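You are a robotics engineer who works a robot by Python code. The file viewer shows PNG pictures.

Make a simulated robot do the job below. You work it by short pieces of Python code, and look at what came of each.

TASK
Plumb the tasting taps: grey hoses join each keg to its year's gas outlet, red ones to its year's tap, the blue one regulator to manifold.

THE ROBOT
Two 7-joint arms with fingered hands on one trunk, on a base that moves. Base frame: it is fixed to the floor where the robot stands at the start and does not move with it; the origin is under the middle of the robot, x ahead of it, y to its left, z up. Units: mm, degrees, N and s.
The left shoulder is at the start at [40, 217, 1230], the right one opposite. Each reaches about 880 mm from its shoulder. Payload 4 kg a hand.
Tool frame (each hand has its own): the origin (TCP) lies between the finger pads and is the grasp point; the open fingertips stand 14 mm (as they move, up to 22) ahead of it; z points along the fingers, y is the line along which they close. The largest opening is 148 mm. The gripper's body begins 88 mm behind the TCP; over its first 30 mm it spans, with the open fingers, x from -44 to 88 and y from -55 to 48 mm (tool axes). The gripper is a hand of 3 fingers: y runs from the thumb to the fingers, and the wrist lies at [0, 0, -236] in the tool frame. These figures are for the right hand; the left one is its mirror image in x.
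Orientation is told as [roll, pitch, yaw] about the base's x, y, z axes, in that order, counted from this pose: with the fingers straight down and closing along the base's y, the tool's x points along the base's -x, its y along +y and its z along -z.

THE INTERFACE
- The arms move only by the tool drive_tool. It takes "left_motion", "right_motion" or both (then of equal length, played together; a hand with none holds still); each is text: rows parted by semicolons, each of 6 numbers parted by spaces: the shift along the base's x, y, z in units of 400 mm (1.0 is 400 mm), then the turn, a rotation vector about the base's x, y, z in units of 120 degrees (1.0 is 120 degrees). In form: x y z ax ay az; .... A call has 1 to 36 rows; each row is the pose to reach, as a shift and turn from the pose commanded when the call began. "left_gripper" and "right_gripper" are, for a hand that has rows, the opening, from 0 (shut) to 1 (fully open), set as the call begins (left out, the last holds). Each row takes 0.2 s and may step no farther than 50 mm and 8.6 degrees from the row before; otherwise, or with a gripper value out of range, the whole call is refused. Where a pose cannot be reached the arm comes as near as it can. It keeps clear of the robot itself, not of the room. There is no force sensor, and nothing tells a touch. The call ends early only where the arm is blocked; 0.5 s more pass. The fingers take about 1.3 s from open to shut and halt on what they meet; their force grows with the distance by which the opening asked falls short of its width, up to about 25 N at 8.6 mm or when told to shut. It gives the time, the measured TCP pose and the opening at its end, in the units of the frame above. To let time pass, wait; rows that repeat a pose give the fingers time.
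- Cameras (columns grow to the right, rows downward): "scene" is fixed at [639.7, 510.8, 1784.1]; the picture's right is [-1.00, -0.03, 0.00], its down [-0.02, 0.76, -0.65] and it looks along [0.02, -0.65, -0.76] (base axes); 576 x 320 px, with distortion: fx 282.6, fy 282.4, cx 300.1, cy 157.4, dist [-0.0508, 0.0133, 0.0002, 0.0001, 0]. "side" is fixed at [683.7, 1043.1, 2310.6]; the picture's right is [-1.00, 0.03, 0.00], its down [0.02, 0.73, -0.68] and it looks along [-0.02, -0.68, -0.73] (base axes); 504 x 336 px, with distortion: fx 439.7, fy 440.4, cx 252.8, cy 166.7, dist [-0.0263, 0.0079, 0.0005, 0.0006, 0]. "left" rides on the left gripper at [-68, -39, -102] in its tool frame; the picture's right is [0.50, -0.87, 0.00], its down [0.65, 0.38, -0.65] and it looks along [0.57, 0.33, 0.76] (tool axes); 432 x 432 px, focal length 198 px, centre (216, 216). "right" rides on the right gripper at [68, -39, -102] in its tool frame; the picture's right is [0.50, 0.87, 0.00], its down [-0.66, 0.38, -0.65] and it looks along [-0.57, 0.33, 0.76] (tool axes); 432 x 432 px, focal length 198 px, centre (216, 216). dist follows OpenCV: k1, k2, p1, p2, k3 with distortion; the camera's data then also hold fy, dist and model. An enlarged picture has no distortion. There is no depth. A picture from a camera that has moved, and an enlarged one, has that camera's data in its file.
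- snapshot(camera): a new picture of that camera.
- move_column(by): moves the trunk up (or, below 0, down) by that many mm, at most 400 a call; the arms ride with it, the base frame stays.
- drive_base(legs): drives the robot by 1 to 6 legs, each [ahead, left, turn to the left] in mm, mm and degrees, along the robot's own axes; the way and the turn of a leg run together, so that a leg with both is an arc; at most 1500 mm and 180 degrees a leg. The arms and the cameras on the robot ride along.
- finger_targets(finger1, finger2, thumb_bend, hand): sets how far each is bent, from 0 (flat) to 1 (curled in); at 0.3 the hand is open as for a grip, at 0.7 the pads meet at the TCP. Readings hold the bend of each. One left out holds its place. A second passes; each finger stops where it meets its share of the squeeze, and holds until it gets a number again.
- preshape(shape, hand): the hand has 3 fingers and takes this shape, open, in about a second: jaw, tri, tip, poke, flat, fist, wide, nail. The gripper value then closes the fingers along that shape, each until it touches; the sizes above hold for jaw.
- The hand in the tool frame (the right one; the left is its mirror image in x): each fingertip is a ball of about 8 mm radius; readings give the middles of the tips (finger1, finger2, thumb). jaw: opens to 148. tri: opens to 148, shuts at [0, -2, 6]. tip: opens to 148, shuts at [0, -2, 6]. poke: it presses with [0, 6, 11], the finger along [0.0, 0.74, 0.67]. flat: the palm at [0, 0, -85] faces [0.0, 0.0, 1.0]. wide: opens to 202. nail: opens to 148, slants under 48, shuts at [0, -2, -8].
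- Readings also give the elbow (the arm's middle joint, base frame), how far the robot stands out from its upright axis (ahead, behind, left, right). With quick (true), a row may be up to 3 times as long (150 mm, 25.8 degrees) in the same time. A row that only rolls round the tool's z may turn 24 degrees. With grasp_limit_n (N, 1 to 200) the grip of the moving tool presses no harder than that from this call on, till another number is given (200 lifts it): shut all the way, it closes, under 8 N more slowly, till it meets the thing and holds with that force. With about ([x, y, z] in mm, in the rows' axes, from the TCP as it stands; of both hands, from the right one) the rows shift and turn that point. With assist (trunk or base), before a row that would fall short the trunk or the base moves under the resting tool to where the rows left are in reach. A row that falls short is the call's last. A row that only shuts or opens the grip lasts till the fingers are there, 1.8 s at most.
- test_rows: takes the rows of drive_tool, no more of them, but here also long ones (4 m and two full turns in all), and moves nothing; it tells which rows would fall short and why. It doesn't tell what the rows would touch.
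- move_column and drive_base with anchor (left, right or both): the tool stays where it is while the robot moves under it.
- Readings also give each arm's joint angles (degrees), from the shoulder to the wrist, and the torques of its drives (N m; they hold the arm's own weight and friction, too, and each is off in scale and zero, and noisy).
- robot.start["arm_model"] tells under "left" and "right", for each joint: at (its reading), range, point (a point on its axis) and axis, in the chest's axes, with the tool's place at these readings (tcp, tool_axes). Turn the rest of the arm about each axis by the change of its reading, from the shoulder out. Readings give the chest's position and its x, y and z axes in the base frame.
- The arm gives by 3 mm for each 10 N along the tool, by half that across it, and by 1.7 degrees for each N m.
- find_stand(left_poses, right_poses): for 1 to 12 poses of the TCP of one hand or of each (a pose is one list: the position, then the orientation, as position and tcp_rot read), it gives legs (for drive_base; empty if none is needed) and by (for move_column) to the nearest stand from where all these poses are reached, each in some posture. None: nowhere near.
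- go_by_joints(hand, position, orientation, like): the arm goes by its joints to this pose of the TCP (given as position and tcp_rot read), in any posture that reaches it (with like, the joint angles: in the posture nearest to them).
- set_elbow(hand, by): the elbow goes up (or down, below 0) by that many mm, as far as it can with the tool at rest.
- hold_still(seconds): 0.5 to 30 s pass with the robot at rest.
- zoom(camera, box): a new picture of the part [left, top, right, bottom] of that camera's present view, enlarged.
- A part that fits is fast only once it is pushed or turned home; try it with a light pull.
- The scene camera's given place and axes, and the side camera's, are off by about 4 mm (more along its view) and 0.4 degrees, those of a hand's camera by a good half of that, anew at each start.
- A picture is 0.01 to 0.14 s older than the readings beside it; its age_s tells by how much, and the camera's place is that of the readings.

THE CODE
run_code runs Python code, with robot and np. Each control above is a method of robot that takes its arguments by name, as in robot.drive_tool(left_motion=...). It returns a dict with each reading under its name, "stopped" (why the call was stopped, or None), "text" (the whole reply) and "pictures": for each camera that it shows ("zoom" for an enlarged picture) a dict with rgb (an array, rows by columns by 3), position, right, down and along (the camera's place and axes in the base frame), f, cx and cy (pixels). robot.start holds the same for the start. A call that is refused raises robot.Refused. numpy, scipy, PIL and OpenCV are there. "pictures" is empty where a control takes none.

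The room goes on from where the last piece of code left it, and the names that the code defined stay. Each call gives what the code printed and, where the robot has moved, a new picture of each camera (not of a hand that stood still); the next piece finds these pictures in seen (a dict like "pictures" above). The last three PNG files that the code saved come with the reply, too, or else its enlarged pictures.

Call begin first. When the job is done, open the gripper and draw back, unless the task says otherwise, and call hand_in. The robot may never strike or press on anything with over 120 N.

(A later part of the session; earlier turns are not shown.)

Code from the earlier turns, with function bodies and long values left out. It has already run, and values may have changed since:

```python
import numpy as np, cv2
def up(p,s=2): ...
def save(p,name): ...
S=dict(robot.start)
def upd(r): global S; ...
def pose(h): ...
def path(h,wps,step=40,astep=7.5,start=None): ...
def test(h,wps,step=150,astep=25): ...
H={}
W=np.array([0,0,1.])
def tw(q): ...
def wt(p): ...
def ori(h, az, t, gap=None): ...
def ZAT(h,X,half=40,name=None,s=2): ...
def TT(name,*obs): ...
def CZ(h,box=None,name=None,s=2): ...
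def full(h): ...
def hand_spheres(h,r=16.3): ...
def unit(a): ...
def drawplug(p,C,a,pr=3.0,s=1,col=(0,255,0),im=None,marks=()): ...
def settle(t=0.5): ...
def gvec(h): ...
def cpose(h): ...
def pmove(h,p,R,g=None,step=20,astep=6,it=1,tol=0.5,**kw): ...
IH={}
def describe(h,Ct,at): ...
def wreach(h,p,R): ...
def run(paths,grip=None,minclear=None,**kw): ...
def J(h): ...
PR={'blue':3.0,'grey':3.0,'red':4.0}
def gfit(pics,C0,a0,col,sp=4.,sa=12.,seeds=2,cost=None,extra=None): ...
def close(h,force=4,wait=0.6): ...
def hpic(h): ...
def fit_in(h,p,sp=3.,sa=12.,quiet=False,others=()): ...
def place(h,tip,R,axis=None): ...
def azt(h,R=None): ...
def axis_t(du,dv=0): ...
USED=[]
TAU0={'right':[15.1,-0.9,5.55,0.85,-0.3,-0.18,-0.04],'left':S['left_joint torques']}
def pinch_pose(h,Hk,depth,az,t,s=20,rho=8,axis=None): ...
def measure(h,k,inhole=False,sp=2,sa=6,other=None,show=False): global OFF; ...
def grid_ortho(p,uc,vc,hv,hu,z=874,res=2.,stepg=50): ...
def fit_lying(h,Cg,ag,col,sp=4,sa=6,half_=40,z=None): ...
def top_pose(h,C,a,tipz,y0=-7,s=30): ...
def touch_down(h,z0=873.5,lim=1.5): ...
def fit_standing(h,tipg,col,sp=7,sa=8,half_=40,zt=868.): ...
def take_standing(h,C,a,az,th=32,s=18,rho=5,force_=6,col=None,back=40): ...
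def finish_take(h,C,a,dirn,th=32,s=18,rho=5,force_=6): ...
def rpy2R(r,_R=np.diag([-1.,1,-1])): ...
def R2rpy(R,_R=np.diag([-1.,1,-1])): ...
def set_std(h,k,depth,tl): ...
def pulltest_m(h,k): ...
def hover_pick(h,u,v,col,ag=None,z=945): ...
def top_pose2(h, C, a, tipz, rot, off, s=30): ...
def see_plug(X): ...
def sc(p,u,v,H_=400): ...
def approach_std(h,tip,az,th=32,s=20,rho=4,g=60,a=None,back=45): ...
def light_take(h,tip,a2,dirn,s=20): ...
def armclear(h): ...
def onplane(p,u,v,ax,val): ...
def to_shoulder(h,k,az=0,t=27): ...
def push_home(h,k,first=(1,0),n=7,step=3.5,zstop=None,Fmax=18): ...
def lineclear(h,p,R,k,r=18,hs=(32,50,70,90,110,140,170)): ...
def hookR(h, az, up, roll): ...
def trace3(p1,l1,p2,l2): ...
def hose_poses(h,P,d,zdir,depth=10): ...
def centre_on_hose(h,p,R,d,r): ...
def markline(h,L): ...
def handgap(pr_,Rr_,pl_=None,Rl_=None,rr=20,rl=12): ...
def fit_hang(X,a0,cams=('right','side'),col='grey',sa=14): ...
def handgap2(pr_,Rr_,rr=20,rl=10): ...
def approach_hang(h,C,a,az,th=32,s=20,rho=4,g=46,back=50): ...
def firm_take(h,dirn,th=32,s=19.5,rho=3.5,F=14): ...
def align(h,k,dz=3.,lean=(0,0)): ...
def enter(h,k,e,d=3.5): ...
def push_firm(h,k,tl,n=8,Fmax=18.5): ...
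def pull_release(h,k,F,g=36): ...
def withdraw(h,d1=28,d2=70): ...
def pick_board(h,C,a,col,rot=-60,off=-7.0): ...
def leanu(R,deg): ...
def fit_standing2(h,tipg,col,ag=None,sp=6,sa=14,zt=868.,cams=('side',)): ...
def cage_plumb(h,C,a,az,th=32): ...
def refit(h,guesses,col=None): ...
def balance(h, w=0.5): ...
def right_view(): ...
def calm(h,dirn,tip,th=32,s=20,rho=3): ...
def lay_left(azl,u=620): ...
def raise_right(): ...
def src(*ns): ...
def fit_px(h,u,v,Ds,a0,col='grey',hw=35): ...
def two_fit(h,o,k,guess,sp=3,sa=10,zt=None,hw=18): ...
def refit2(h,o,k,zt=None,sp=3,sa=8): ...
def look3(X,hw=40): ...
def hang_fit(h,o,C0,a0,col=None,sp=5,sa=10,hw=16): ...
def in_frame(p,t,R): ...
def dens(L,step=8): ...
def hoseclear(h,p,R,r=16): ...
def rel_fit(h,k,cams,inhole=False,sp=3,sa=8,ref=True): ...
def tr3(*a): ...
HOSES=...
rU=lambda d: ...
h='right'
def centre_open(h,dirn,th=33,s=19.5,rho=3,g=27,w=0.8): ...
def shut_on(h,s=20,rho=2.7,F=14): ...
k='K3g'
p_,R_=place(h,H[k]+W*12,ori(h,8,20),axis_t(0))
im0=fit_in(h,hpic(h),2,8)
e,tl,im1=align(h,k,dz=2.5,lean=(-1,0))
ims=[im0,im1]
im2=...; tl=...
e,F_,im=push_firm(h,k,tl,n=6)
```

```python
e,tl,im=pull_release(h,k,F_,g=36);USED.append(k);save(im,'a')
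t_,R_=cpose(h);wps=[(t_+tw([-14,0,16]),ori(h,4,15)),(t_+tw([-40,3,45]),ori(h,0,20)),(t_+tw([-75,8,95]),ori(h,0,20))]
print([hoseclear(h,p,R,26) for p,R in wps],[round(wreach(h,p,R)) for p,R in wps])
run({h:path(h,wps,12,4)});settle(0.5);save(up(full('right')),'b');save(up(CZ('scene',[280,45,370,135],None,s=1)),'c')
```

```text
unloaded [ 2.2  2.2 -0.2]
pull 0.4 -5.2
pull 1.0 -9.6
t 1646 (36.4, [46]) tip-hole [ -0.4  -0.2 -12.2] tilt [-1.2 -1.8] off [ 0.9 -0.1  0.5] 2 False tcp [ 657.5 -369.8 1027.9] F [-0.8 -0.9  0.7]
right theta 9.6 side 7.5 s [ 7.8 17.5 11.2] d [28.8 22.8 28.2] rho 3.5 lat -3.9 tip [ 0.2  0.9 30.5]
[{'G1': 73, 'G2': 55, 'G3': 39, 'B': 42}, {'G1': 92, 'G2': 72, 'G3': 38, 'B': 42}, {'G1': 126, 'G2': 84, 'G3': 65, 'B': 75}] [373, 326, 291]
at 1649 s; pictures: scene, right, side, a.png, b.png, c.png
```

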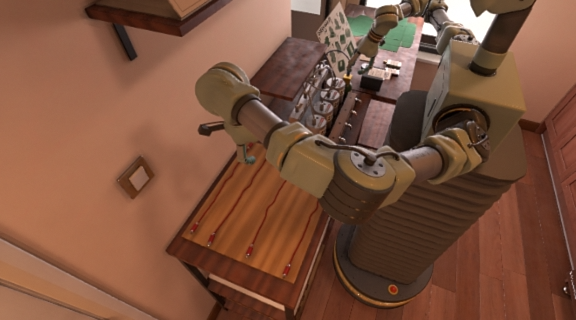

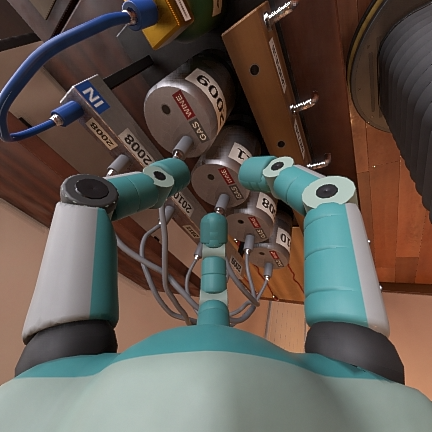

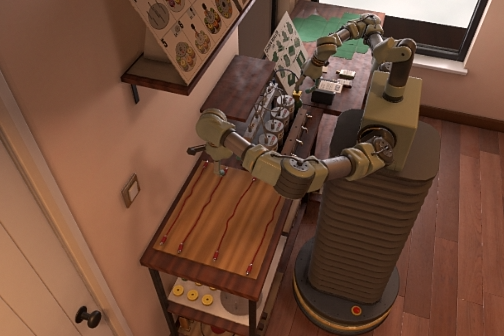

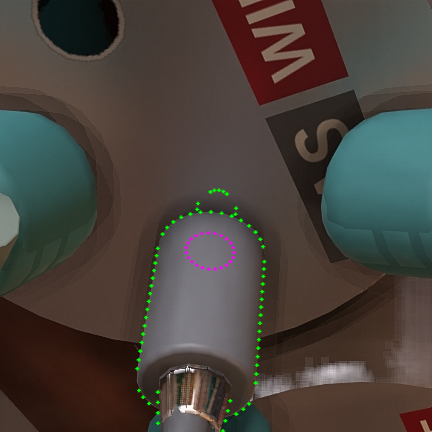

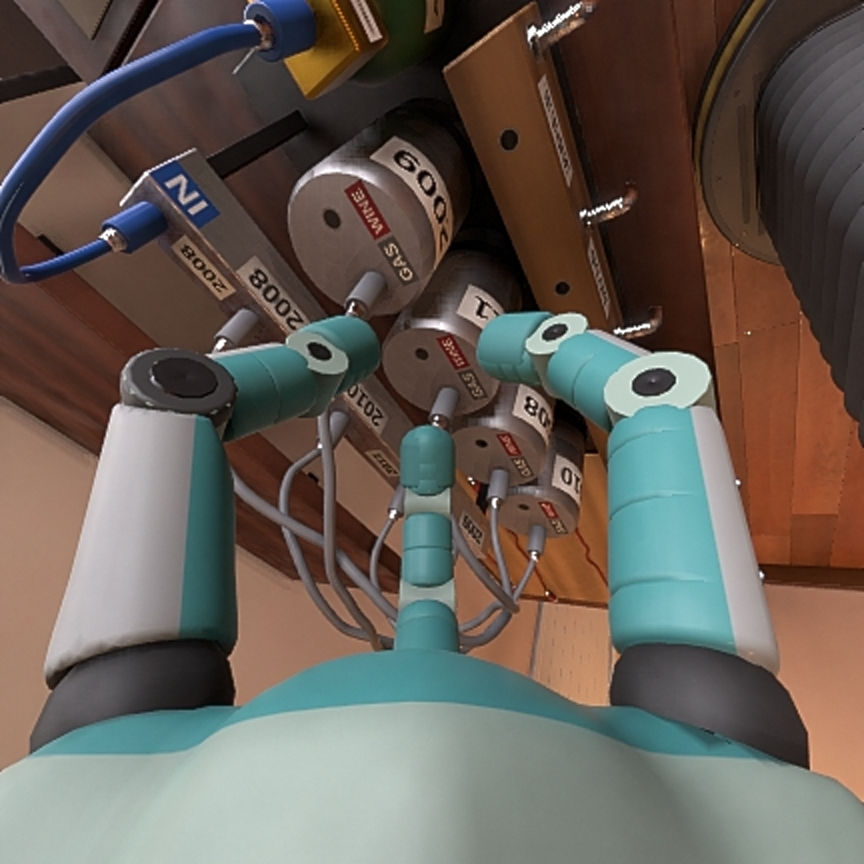

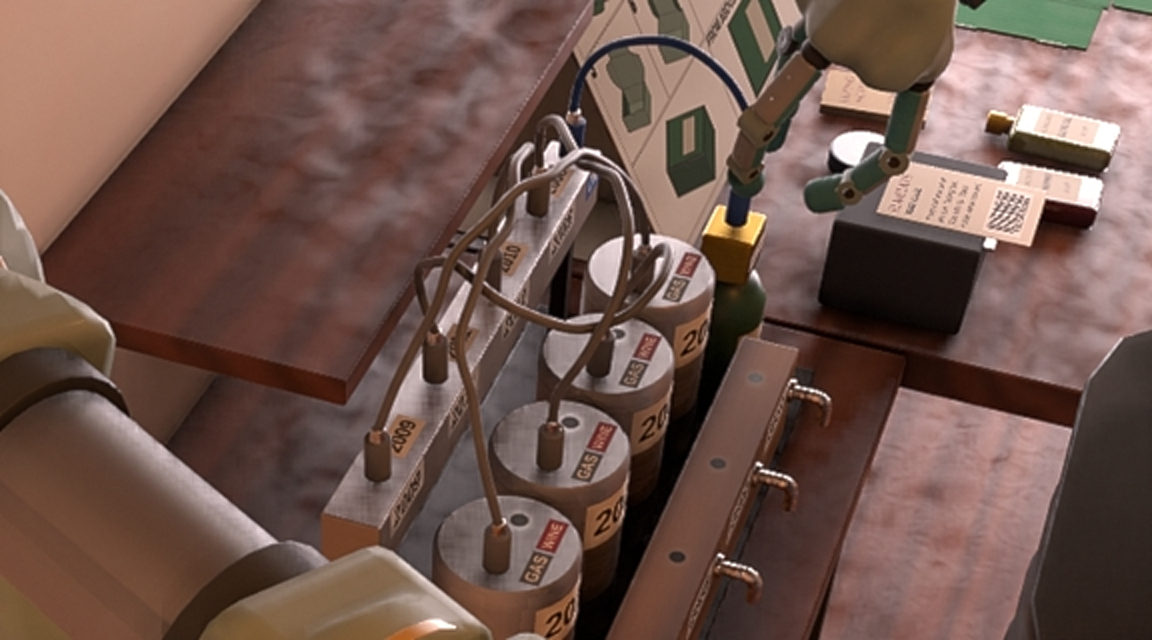

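```python
wr=[(tw([560,-365,1170]),ori('right',35,30)),(tw([546,-370,1201]),ori('right',55,50))];print(test('right',wr)[:80])
run({'right':path('right',wr,30,6)},grip={'right':110/148});settle(0.7);f1_=up(CZ('right',[80,0,270,190],None,s=1))
wr=[(tw([580,-330,1280]),ori('right',40,30)),(tw([605,-225,1290]),ori('right',15,14))]
run({'right':path('right',wr,30,6)});settle(0.7);f2_=up(CZ('right',[70,0,300,230],None,s=1));save(f1_,'a');save(f2_,'b')
```

```text
every row is in reach
right fingertips at the last pose, as now bent (base frame
at 1658 s; pictures: scene, right, side, a.png, b.png
```

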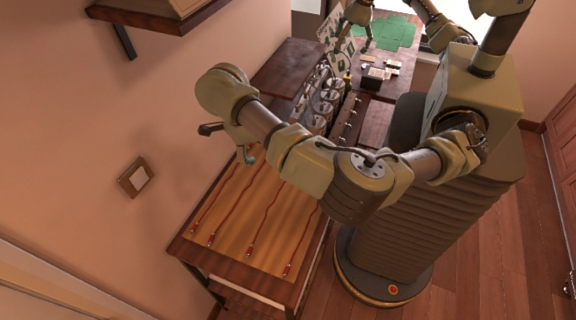

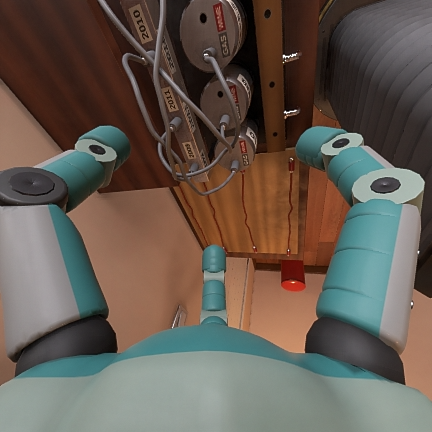

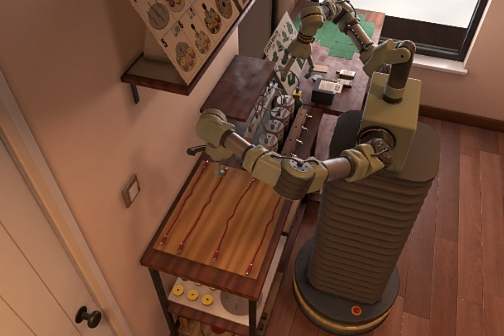

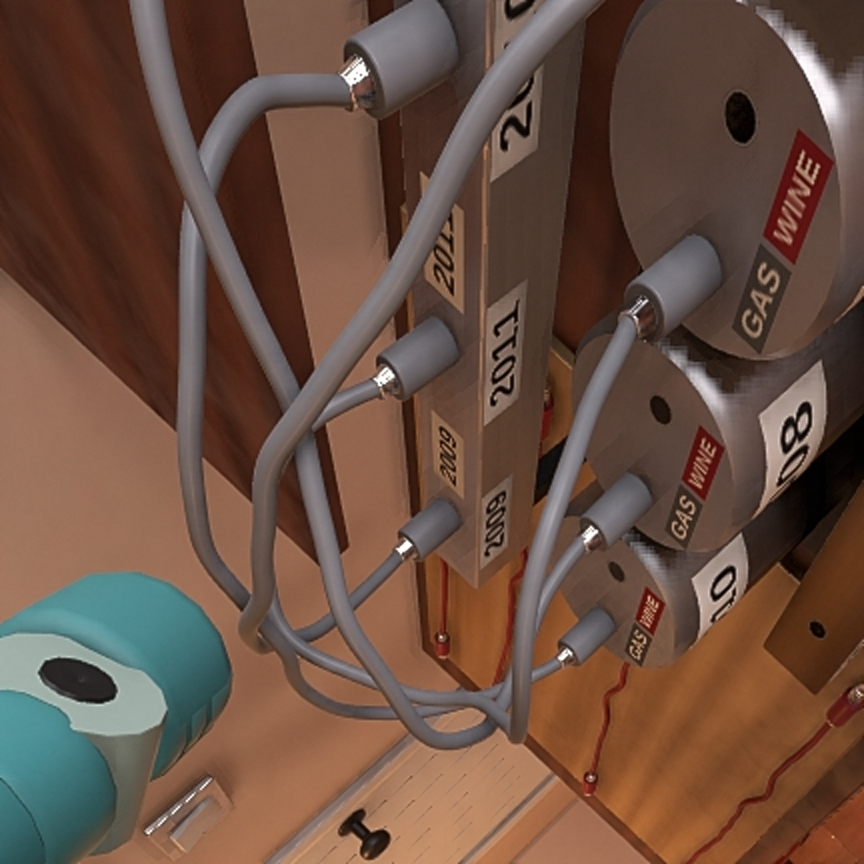

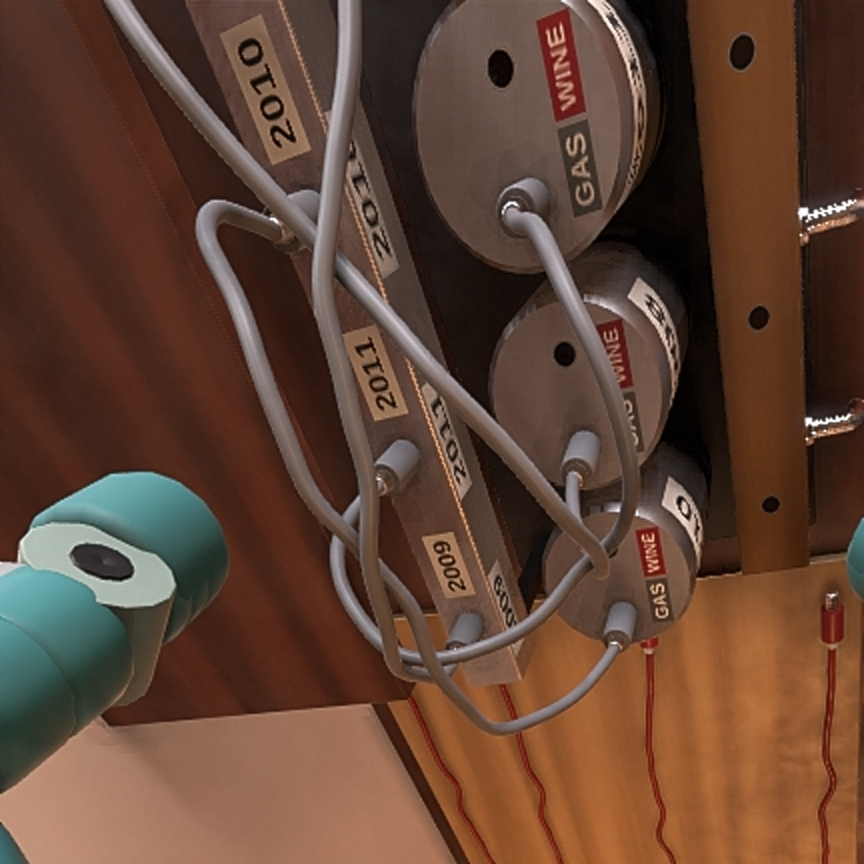

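```python
LG3=tr3(f1_,[(600,390),(565,470),(535,580),(520,670),(516,738),(480,700),(420,700),(360,680),(300,645)],f2_,[(515,210),(545,245),(590,340),(622,440),(628,510),(600,555),(560,595),(510,640),(440,660),(380,640),(340,570),(350,515),(380,485)])
LG2=tr3(f1_,[(550,595),(510,690),(490,725),(450,743),(410,720),(350,625),(320,520),(295,400),(230,270),(170,130),(145,10)],f2_,[(575,475),(575,510),(595,555),(603,572),(570,520),(500,440),(420,355),(335,260),(250,175),(120,0)])
LG4=tr3(f1_,[(590,5),(500,90),(420,230),(340,360),(270,460),(262,560),(252,640),(300,638),(360,598)],f2_,[(360,-100),(350,0),(338,150),(322,280),(345,400),(368,500),(378,600),(400,672),(440,668),(455,650)])
LG1=tr3(f1_,[(260,92),(210,165),(190,260),(188,430),(205,545),(280,650),(320,700),(400,715),(470,705)],f2_,[(280,232),(215,212),(207,240),(245,330),(300,470),(345,530),(415,620),(445,690),(495,728),(560,705),(617,645)])
```

```text
[ 651. -272. 1065.] 0.0 7 | [ 642. -270. 1090.] 0.0 15 | [ 630. -257. 1113.] 0.1 30 | [ 621. -235. 1126.] 0.1 48 | [ 620. -193. 1128.] 1.4 80 | [ 644. -169. 1118.] 0.2 107 | [ 663. -160. 1131.] 0.1 128 | [ 687. -153. 1139.] 0.4 147 | [ 710. -157. 1147.] 0.2 166 | 
[ 651. -188. 1076.] 1.3 2 | [ 642. -161. 1103.] 0.0 56 | [ 636. -169. 1122.] 0.7 60 | [ 634. -190. 1144.] 0.1 69 | [ 639. -216. 1156.] 0.2 87 | [ 658. -250. 1158.] 0.0 112 | [ 674. -269. 1149.] 0.0 128 | [ 690. -287. 1138.] 0.0 142 | [ 705. -309. 1137.] 0.1 161 | [ 714. -331. 1136.] 0.1 172 | [ 723. -343. 1129.] 0.1 178 | 
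[1740.  793. -335.] 0.6 138 | [1216.  281.  456.] 18.9 138 | [966.  53. 815.] 15.2 138 | [845. -59. 992.] 14.5 138 | [ 783. -117. 1083.] 15.5 138 | [ 746. -142. 1126.] 7.5 138 | [ 718. -162. 1159.] 2.5 138 | [ 718. -147. 1142.] 0.1 150 | [ 724. -128. 1106.] 0.0 171 | 
[ 744. -301. 1092.] 0.0 16 | [ 736. -300. 1115.] 0.0 29 | [ 721. -300. 1137.] 0.8 29 | [ 717. -266. 1154.] 0.2 66 | [ 711. -235. 1165.] 0.1 85 | [ 700. -184. 1160.] 0.3 118 | [ 699. -135. 1152.] 0.1 147 | [ 685. -105. 1125.] 0.1 171 | [ 669.  -98. 1096.] 0.0 186 |
at 1658 s; pictures: none, as the robot has not moved
```

```python
LG4=tr3(f1_,[(420,230),(340,360),(270,460),(262,560),(252,640),(300,638),(360,598)],f2_,[(360,-100),(350,0),(338,150),(322,280),(345,400),(368,500),(378,600),(400,672),(440,668),(455,650)])
def mk(k0,L,k1):return dens([H[k0],H[k0]+W*38]+list(L)+[H[k1]+W*38,H[k1]])
HOSES.update(G3=mk('K2g',list(LG3)+[tw([735,-175,1140]),tw([742,-192,1110])],'M1'),G2=mk('K1g',[tw([655,-178,1075]),tw([644,-176,1103])]+list(LG2[2:]),'M3'),G1=mk('M2',LG1,'K0g'),G4=mk('K3g',[tw([672,-355,1090])]+list(LG4),'M0'))
def plugclear(h,p,R,r=16,skip=()):
    sp=hand_spheres(h,r);Q=sp[:,:3]@R.T+p;out={}
    for k_ in USED:
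        if k_ in skip:continue
        d=Q-H[k_];rr=np.hypot(d[:,0],d[:,1]);a=np.hypot(np.maximum(rr-8,0),np.maximum(d[:,2]-26,0));b=np.hypot(np.maximum(rr-5,0),np.maximum(d[:,2]-38,0));out[k_]=float((np.minimum(a,b)-sp[:,3]).min())
    k_=min(out,key=out.get);return k_,round(out[k_],1)
for kk,hh in (('K1w','right'),('K1w','left'),('K0w','left'),('K2w','left'),('K3w','right')):
    for az_ in (-30,-15,0):
        print(kk,hh,az_,end=': ')
        for tt in (12,22,32):
            pp_,Rp=pinch_pose(hh,H[kk],12,az_,tt,s=18,rho=2);hc=hoseclear(hh,pp_,Rp,15);print(tt,plugclear(hh,pp_,Rp,15),{a:b for a,b in hc.items() if b<8},end='; ')
        print()
```

```text
[ 665. -336. 1117.] 0.0 14 | [ 670. -314. 1137.] 0.0 33 | [ 680. -290. 1155.] 0.0 54 | [ 696. -237. 1157.] 0.1 92 | [ 708. -185. 1165.] 0.1 125 | [ 718. -147. 1142.] 0.1 150 | [ 724. -128. 1106.] 0.0 171 | 
K1w right -30: 12 ('K2g', 9.7) {'G2': -39, 'G3': -17}; 22 ('K1g', 12.1) {'G2': -28, 'G3': -24}; 32 ('K1g', 8.1) {'G2': -18, 'G3': -20}; 
K1w right -15: 12 ('K1g', 8.2) {'G2': -39, 'G3': -14}; 22 ('K1g', 5.5) {'G2': -22, 'G3': -22}; 32 ('K1g', 2.7) {'G2': -13, 'G3': -15}; 
K1w right 0: 12 ('K1g', 1.7) {'G2': -37, 'G3': -14}; 22 ('K1g', -0.0) {'G2': -21, 'G3': -21}; 32 ('K1g', -1.0) {'G2': -11, 'G3': -16}; 
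K1w left -30: 12 ('K2g', 9.7) {'G2': -39, 'G3': -17}; 22 ('K1g', 12.1) {'G2': -28, 'G3': -24}; 32 ('K1g', 8.1) {'G2': -18, 'G3': -20}; 
K1w left -15: 12 ('K1g', 8.2) {'G2': -39, 'G3': -14}; 22 ('K1g', 5.5) {'G2': -22, 'G3': -22}; 32 ('K1g', 2.7) {'G2': -13, 'G3': -15}; 
K1w left 0: 12 ('K1g', 1.7) {'G2': -37, 'G3': -14}; 22 ('K1g', -0.0) {'G2': -21, 'G3': -21}; 32 ('K1g', -1.0) {'G2': -11, 'G3': -16}; 
K0w left -30: 12 ('K1g', 9.6) {'G1': -5, 'G2': 0, 'G3': 2}; 22 ('K0g', 12.1) {'G1': -2, 'G2': 6}; 32 ('K0g', 8.1) {'G1': -2}; 
K0w left -15: 12 ('K1g', 8.2) {'G1': -3, 'G2': 0, 'G3': 1}; 22 ('K0g', 5.4) {'G1': -3, 'G2': 0, 'G3': 3}; 32 ('K0g', 2.7) {'G1': -8, 'G2': 4}; 
K0w left 0: 12 ('K0g', 1.6) {'G1': -5, 'G2': 5, 'G3': -5}; 22 ('K0g', -0.0) {'G1': -9, 'G2': 0, 'G3': 1}; 32 ('K0g', -1.0) {'G1': -7, 'G2': 0, 'G3': 5}; 
K2w left -30: 12 ('K3g', 9.6) {'G2': -10, 'G3': -4, 'G4': -7}; 22 ('K2g', 12.2) {'G2': 0, 'G3': -12}; 32 ('K2g', 8.2) {'G3': -6}; 
K2w left -15: 12 ('K3g', 8.2) {'G2': -4, 'G3': -16, 'G4': -6}; 22 ('K2g', 5.5) {'G3': 1, 'G4': 2}; 32 ('K2g', 2.7) {'G3': -4}; 
K2w left 0: 12 ('K2g', 1.7) {'G2': 2, 'G3': 3, 'G4': -9}; 22 ('K2g', -0.0) {'G3': 0, 'G4': -6}; 32 ('K2g', -1.0) {'G3': -9, 'G4': 0}; 
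K3w right -30: 12 ('K3g', 13.9) {}; 22 ('K3g', 12.1) {'G4': 2}; 32 ('K3g', 8.1) {'G4': -4}; 
K3w right -15: 12 ('K3g', 8.2) {'G4': 2}; 22 ('K3g', 5.4) {'G4': -3}; 32 ('K3g', 2.7) {'G4': -7}; 
K3w right 0: 12 ('K3g', 1.7) {'G4': -6}; 22 ('K3g', -0.0) {'G4': -7}; 32 ('K3g', -1.0) {'G4': -3};
at 1658 s; pictures: none, as the robot has not moved
```

```python
HOLD={'left':'red','right':'red'};h='left'
run({h:path(h,[(tw([620,380,1130]),ori(h,-80,10))],35,7)})
upd(robot.preshape(shape='nail',hand='left'))
C_,a_,im=hover_pick('left',557,443,'red');save(im,'a');print(J(h))
```

```text
lying [558.2 453.8 875.1] [0.017 1.    0.   ] (43.3, [64])
[100, 79, -127, 112, -120, 76, 13]
at 1664 s; pictures: scene, left, side, a.png
```

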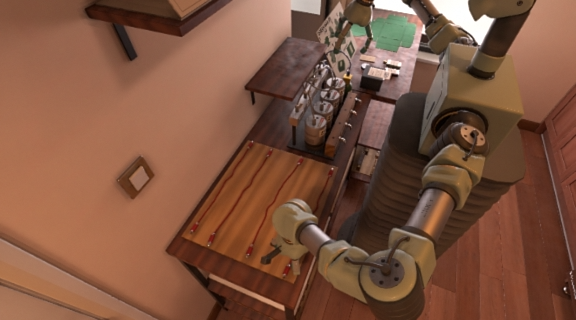

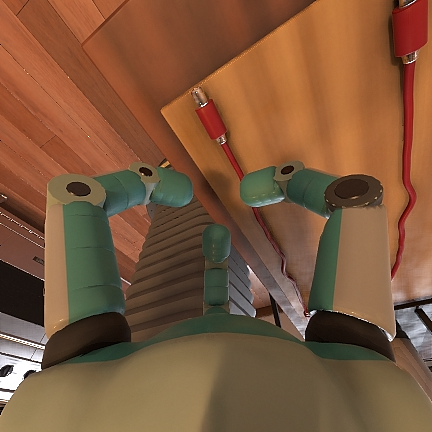

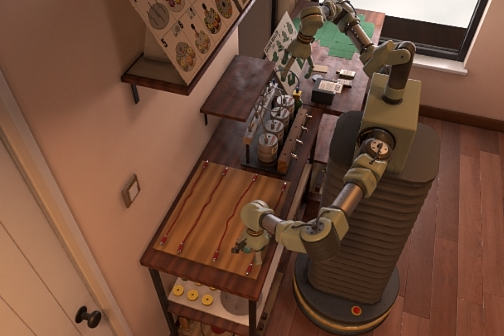

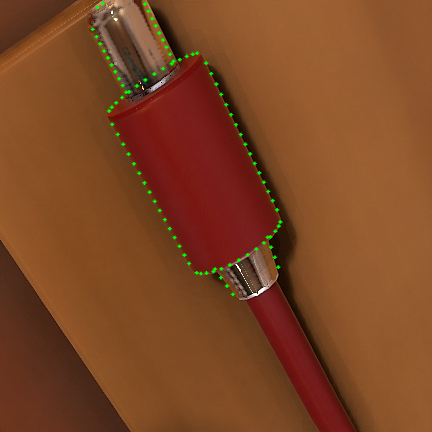

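```python
im=pick_board('left',C_,a_,'red',rot=-60);save(im,'a');print(azt('left'),wt(pose('left')[0]))
```

```text
lying [557.9 455.4 875.3] [ 0.015  1.    -0.004] (33.1, [31])
(np.float64(0.8998984284920253), np.float64(0.4393167980424751), None)
touch [563.5 423.3 868.5] [ 0.6 -0.1  2.5]
gap 12.8 [[-15.5, 8.7, -9.7], [16.0, 8.7, -8.4], [0.4, -9.2, -8.6]]
[[-11.6, 7.0, -8.3], [13.9, 10.0, -7.8], [0.2, -1.9, -7.8]]
(np.float64(-121.3), np.float64(0.3), np.float64(0.1)) [564.13691524 425.4856412  900.3       ]
at 1674 s; pictures: scene, left, side, a.png
```

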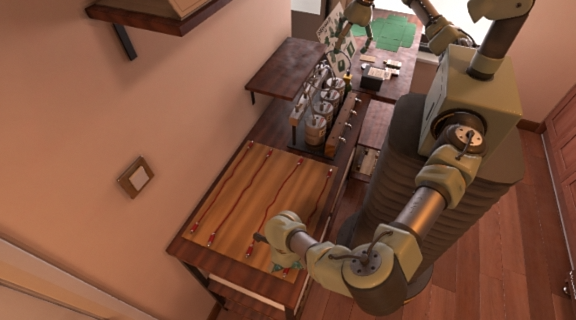

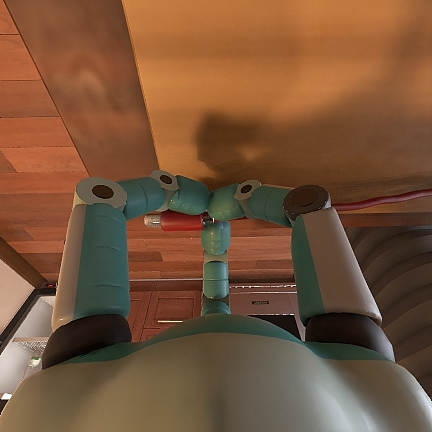

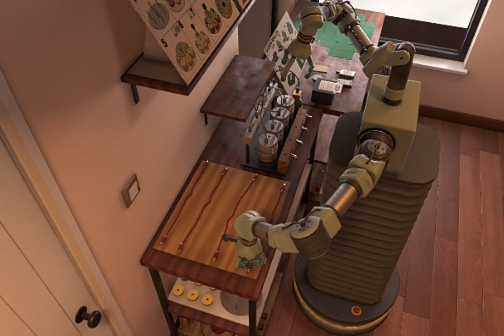

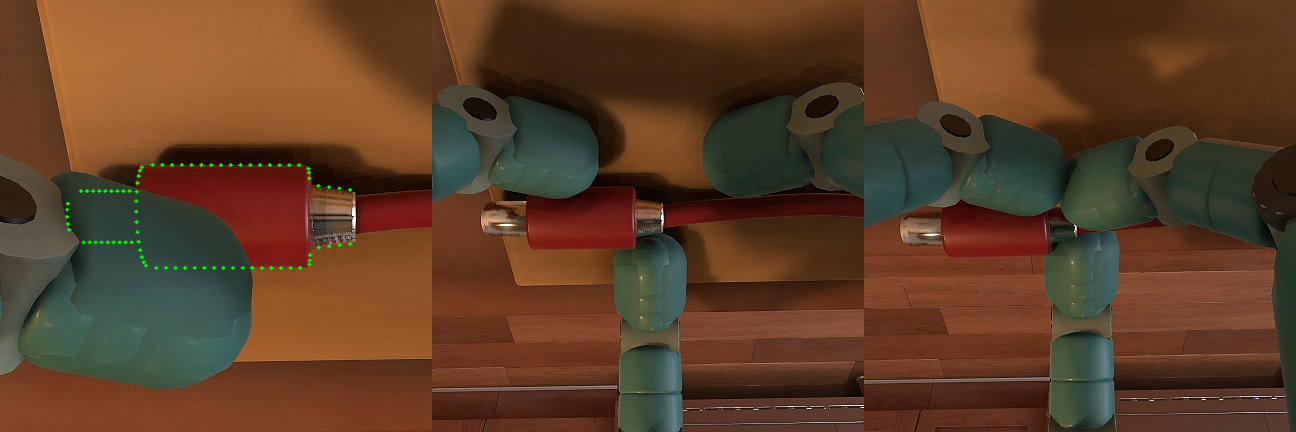

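```python
def lift_hose(u0):
    t,R=pose('left');R2=leanu(R,20);um=lambda f:u0+(615-u0)*f
    run({'left':path('left',[(tw([um(.15),395,1000]),None),(tw([um(.45),340,1130]),leanu(R,10)),(tw([um(.8),300,1235]),R2),(tw([615,290,1312]),R2)],22,6)})
def right_over():
    Rr=ori('right',95,32);t=wt(pose('right')[0])
    wps=[(tw([545,min(t[1]+60,-100),max(t[2],1250)]),ori('right',55,12)),(tw([545,-10,1200]),ori('right',80,15)),(tw([560,70,1070]),Rr),(tw([590,115,1000]),Rr)]
    pp=path('right',wps,30,7);print('hose clearance',min(min(hoseclear('right',p,R,30).values()) for p,R in pp),'gap',min(handgap(p,R,rr=30,rl=10) for p,R in pp))
    run({'right':pp},grip={'right':48/148});settle(1)
lift_hose(564);right_over();fr_=full('right');fl_=full('left');save(up(fr_),'a');save(up(fl_),'b')
```

```text
hose clearance 74 gap 241
at 1686 s; pictures: scene, right, left, side, a.png, b.png
```

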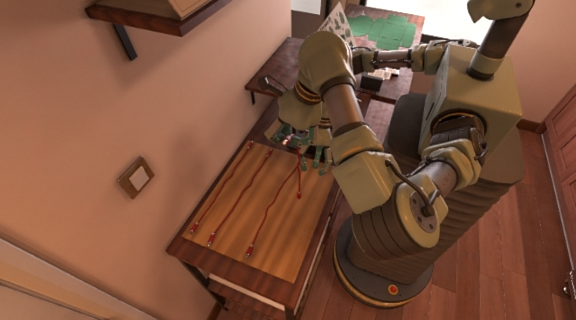

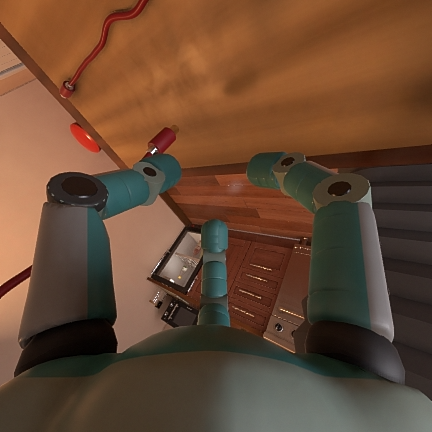

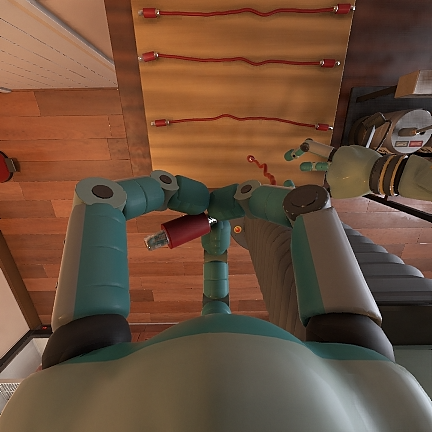

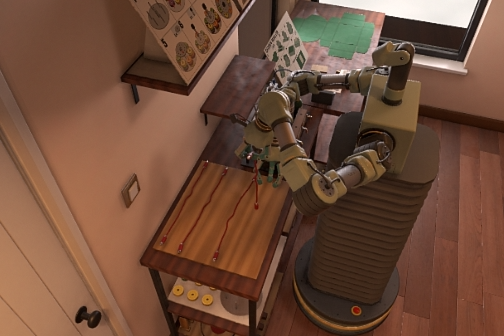

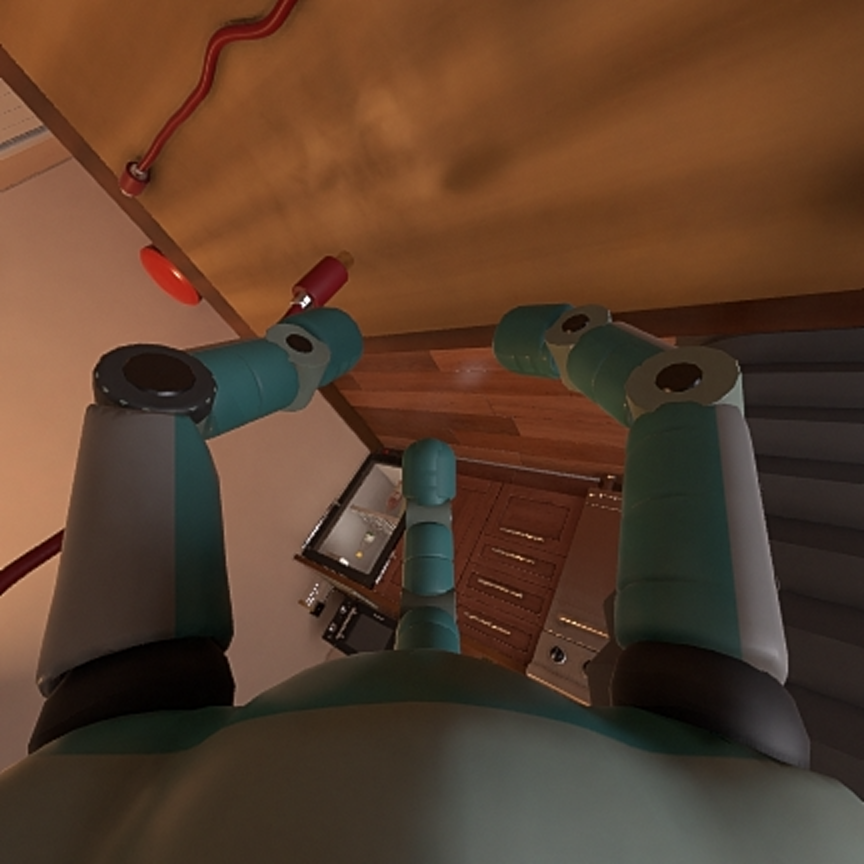

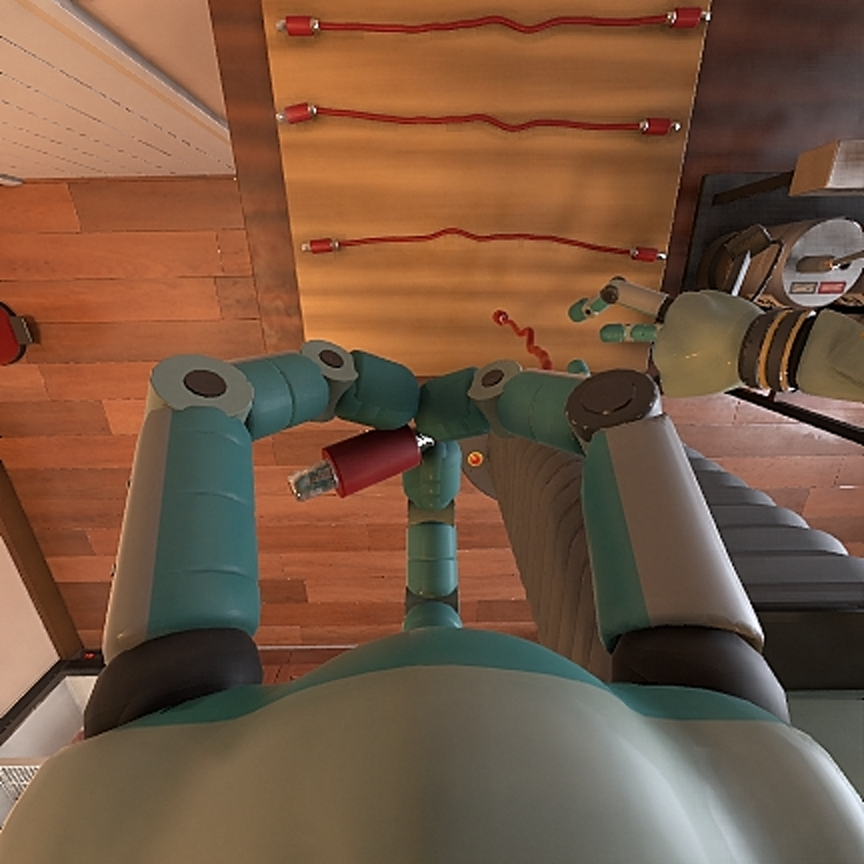

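```python
X=TT('plug',(fr_,324/2,279/2),(fl_,499/2,317/2));h='right'
C_,a_,im=hang_fit(h,'side',X-13*W,-W,sp=4,sa=10,hw=12)
dirn,im0=approach_hang(h,C_,a_,95,th=33,s=19.5,rho=3,g=50,back=35);save(im,'a');save(im0,'b')
```

```text
plug [610.2 208.2 940. ] [0.7, 0.7]
(56.6, [35, 15]) [610.5 205.7 930.2] [ 0.06 -0.06 -1.  ] right theta 35.6 side 3.2 s [43.  73.1 69.7] d [118.7  92.6  76.4] rho 110.3 lat 20.9 tip [-12.5 -40.2 116.9]
Traceback (most recent call last):
  File "code375", line 3, in <module>
    C_,a_,im=hang_fit(h,'side',X-13*W,-W,sp=4,sa=10,hw=12)
             ~~~~~~~~^^^^^^^^^^^^^^^^^^^^^^^^^^^^^^^^^^^^^
  File "code322", line 6, in hang_fit
    return C,a,np.hstack([drawplug(q,C,a,PR[col]) for q in pics])
               ~~~~~~~~~^^^^^^^^^^^^^^^^^^^^^^^^^^^^^^^^^^^^^^^^^
ValueError: all the input array dimensions except for the concatenation axis must match exactly, but along dimension 0, the array at index 0 has size 432 and the array at index 1 has size 332
at 1687 s; pictures: 2920_zoom.png, 2922_zoom.png
```

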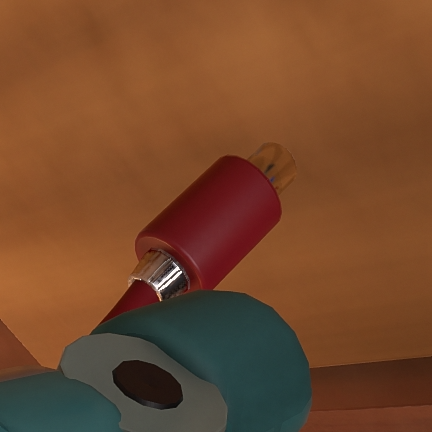

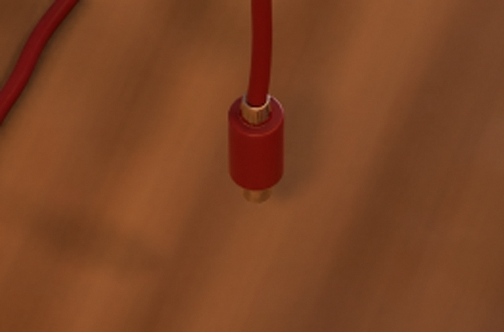

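```python
def tile(ims,hh=432):return np.hstack([cv2.resize(i,(i.shape[1]*hh//i.shape[0],hh)) for i in ims])
def hang_fit(h,o,C0,a0,col=None,sp=5,sa=10,hw=16):
    col=col or HOLD[h];p=ZAT(h,C0-12*a0,42,None,s=1);pics=[p]
    if o:pics.append(ZAT(o,C0-10*a0,hw,None,s=1))
    C,a,n=gfit(pics,C0,a0,col,sp,sa);t,R=p['tcp'];IH[h]=(R.T@(C-t),R.T@a);print(n,wt(C).round(1),wt(a).round(2),end=' ');describe(h,*IH[h])
    return C,a,tile([drawplug(q,C,a,PR[col]) for q in pics])
C_,a_,im=hang_fit(h,'side',X-13*W,-W,sp=4,sa=10,hw=12)
dirn,im0=approach_hang(h,C_,a_,95,th=33,s=19.5,rho=3,g=50,back=35);save(im,'a');save(im0,'b')
```

```text
(56.2, [53, 10]) [610.2 206.2 930.3] [-0.  0. -1.] right theta 31.9 side 0.1 s [48.9 74.9 74.6] d [116.8  91.3  72. ] rho 101.4 lat 27.5 tip [-13.9 -39.9 117.6]
(46.2, [59]) right theta 33.5 side 1.0 s [-1.3 26.4 25.4] d [45.4 26.7 31.5] rho 21.5 lat -1.7 tip [ 0.1  1.3 39.7]
at 1691 s; pictures: scene, right, side, a.png, b.png
```

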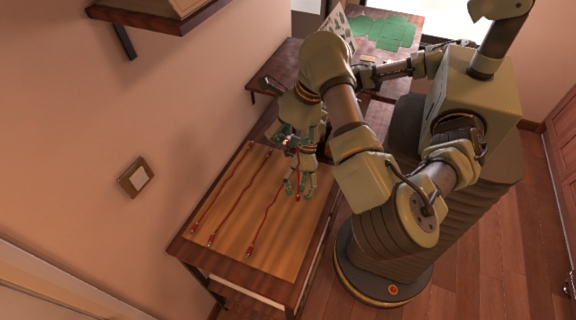

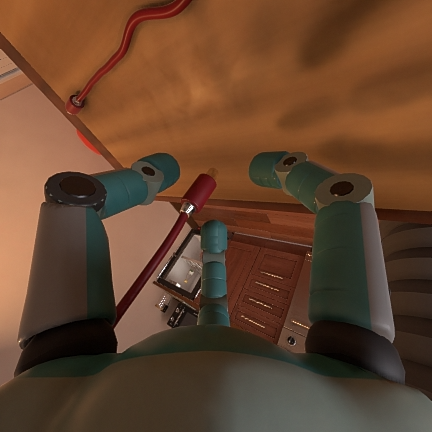

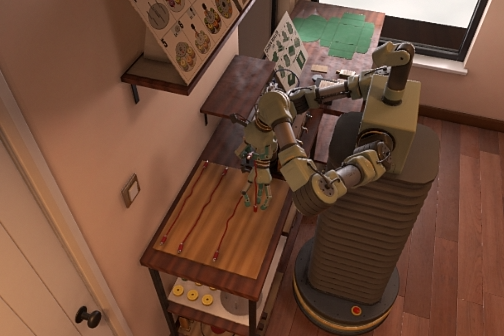

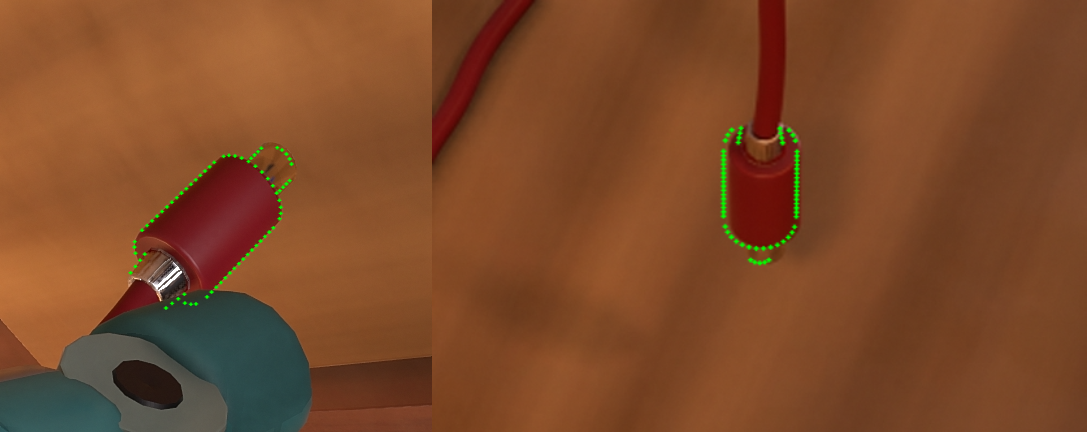

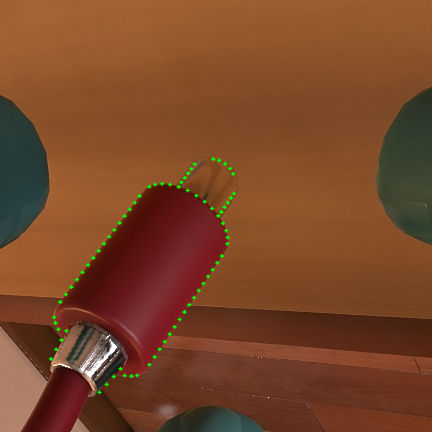

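```python
im0=fit_in(h,hpic(h),4,8);im1=centre_open(h,dirn,w=1.2);im2=fit_in(h,hpic(h),3,8);save(np.hstack([im0,im1,im2]),'a')
```

```text
(51.1, [61]) right theta 34.2 side 1.6 s [-1.8 26.8 25.1] d [46.4 26.7 32.1] rho 23.3 lat -2.1 tip [-0.4  0.9 40.4]
(40.8, [48]) right theta 35.1 side -1.3 s [ 2.7 20.4 20.1] d [17.1 19.7 20.8] rho -1.1 lat -0.6 tip [13.   8.9 26.7]
(41.0, [46]) right theta 35.4 side -1.1 s [ 2.7 20.6 20.2] d [17.1 19.6 20.8] rho -1.0 lat -0.7 tip [13.1  8.9 26.7]
at 1695 s; pictures: scene, right, side, a.png
```

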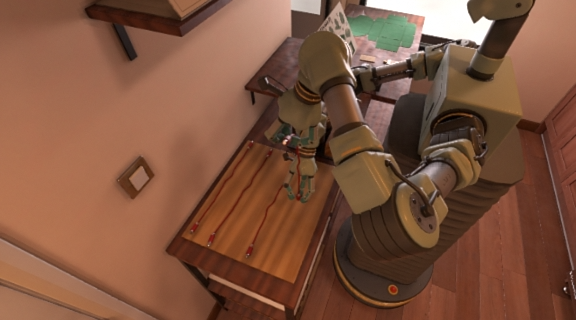

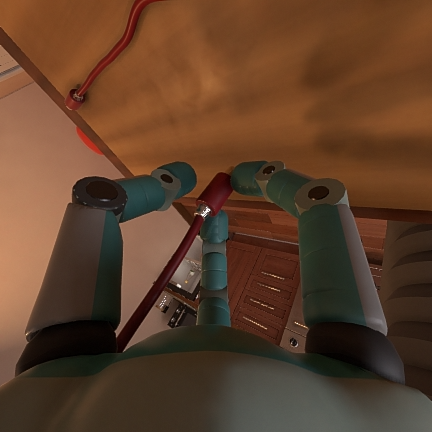

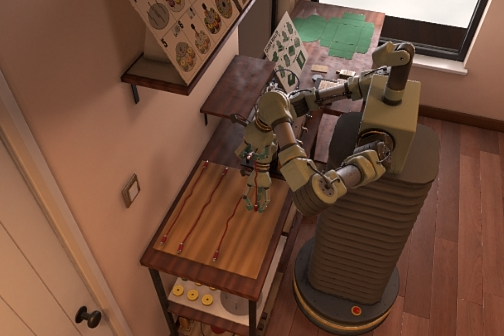

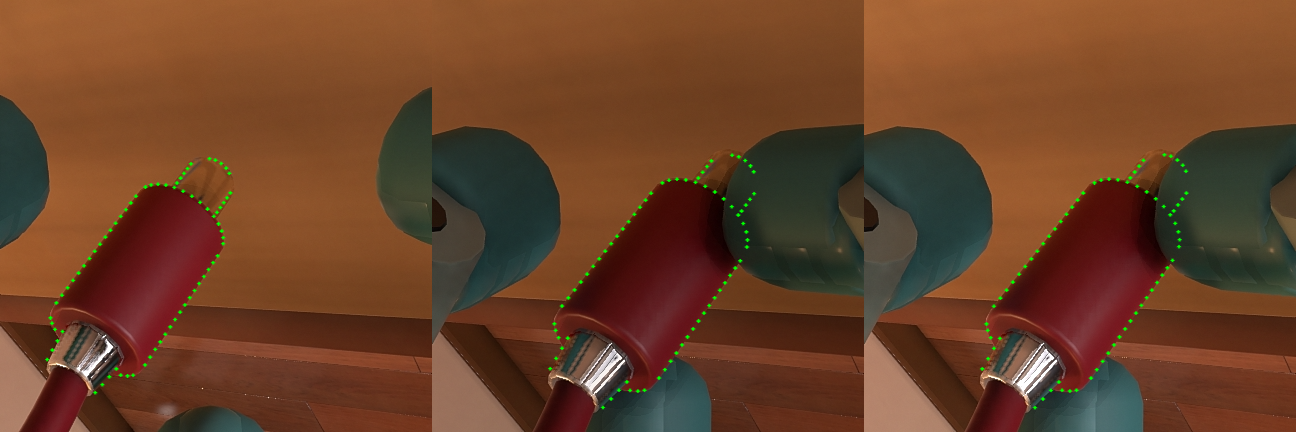

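```python
im=shut_on(h,s=19.3,F=0);save(im,'a')
Ct,at=IH[h];rho_=(Ct+(6-Ct[2])/at[2]*at)@gvec(h)
if -1<rho_<5.5:
    im0=lay_left(-122);raise_right();save(im0,'b');save(up(full('left')),'c');im1=fit_in(h,hpic(h),3,8)
```

```text
corr [-0.4 -3.1  0.2]
gap 13.4 [[11.4, 7.6, 5.4], [-12.2, 8.0, 6.4], [-0.3, -14.2, 5.8]]
(31.5, [27]) right theta 29.4 side 1.6 s [ 8.8 18.2 18.4] d [15.3 11.7 14.2] rho 3.5 lat -1.6 tip [ 8.7  6.  31. ]
(31.7, [25]) right theta 18.1 side 10.1 s [11.8 21.1 17.5] d [15.5 11.5 13.6] rho -0.4 lat -2.2 tip [ 9.4  2.1 32.9]
at 1716 s; pictures: scene, right, left, side, a.png, b.png, c.png
```

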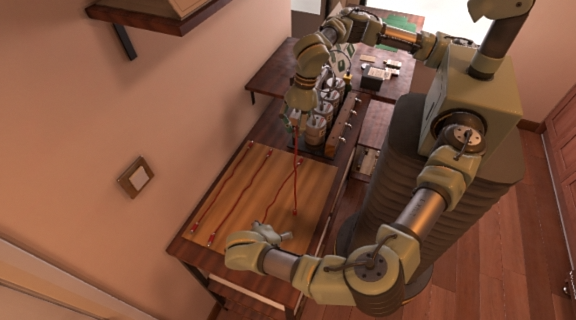

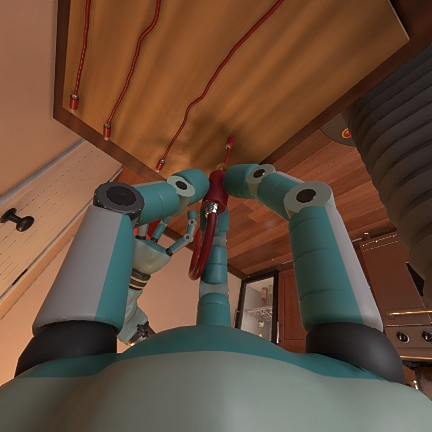

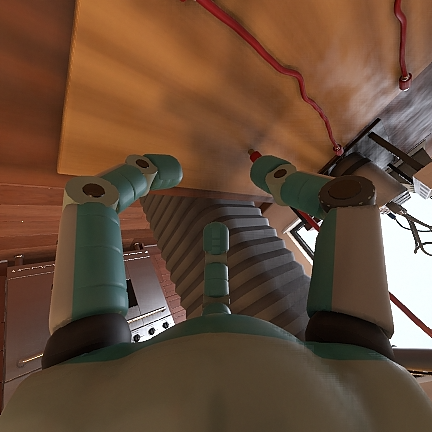

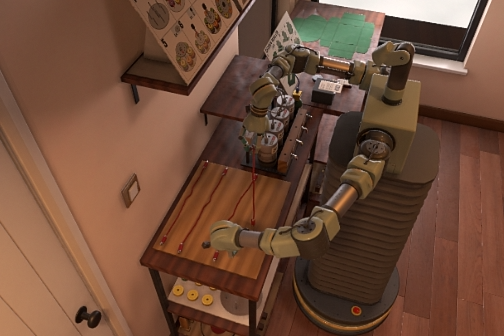

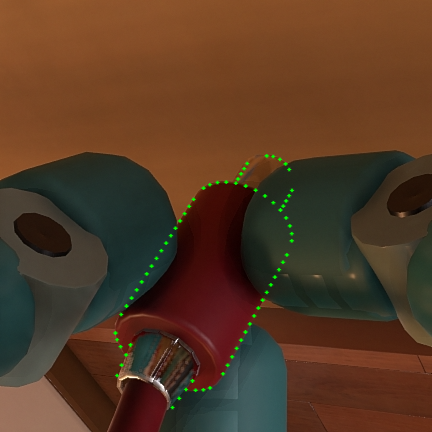

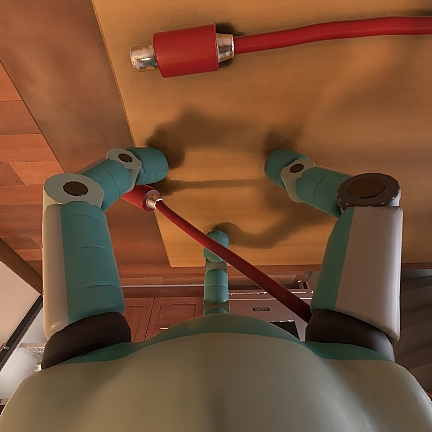

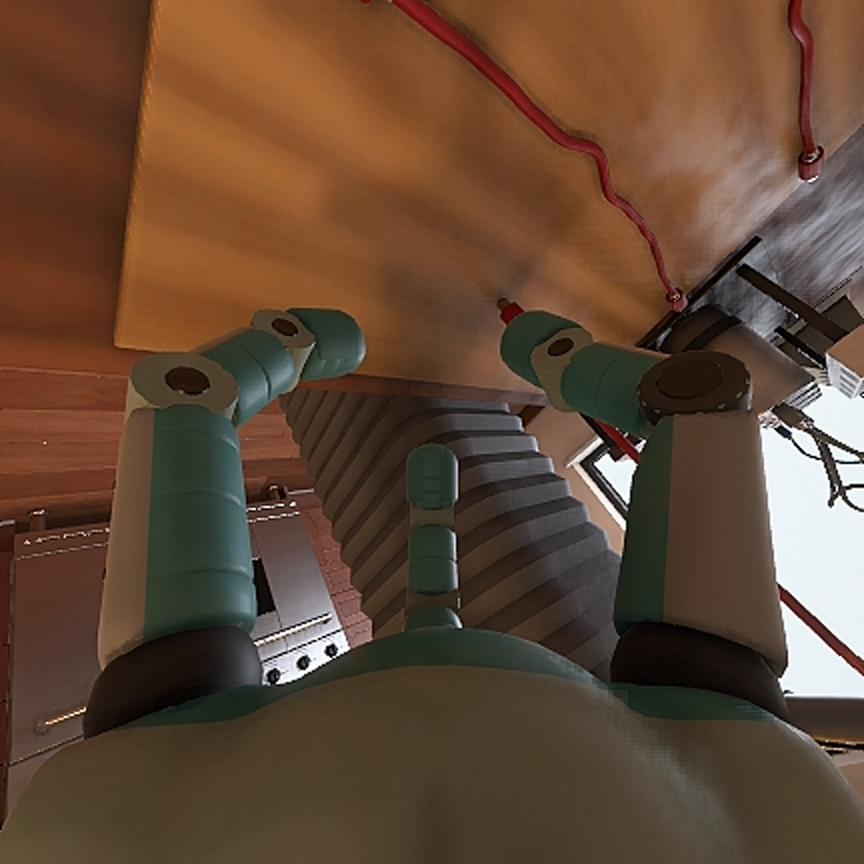

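```python
close('right',14,0);h='left'
tipg=onplane(full('left'),502/2,300/2,2,869);print(tipg);tipg=tw(tipg)
C_,a_=fit_hang(tipg+25*unit(tw([0,-.15,1])),unit(tw([0,.15,-1])),cams=('scene','side','left'),col='red')
```

```text
gap 11.8 [[14.2, 7.2, 6.1], [-10.3, 6.1, 6.3], [0.1, -11.5, 4.9]]
[611.01680395 246.02632583 869.        ]
[609.2 246.6 879.8] [ 0.01 -0.01 -1.  ] (70.8, [23, 32, 26])
at 1717 s; pictures: scene, side, a.png
```

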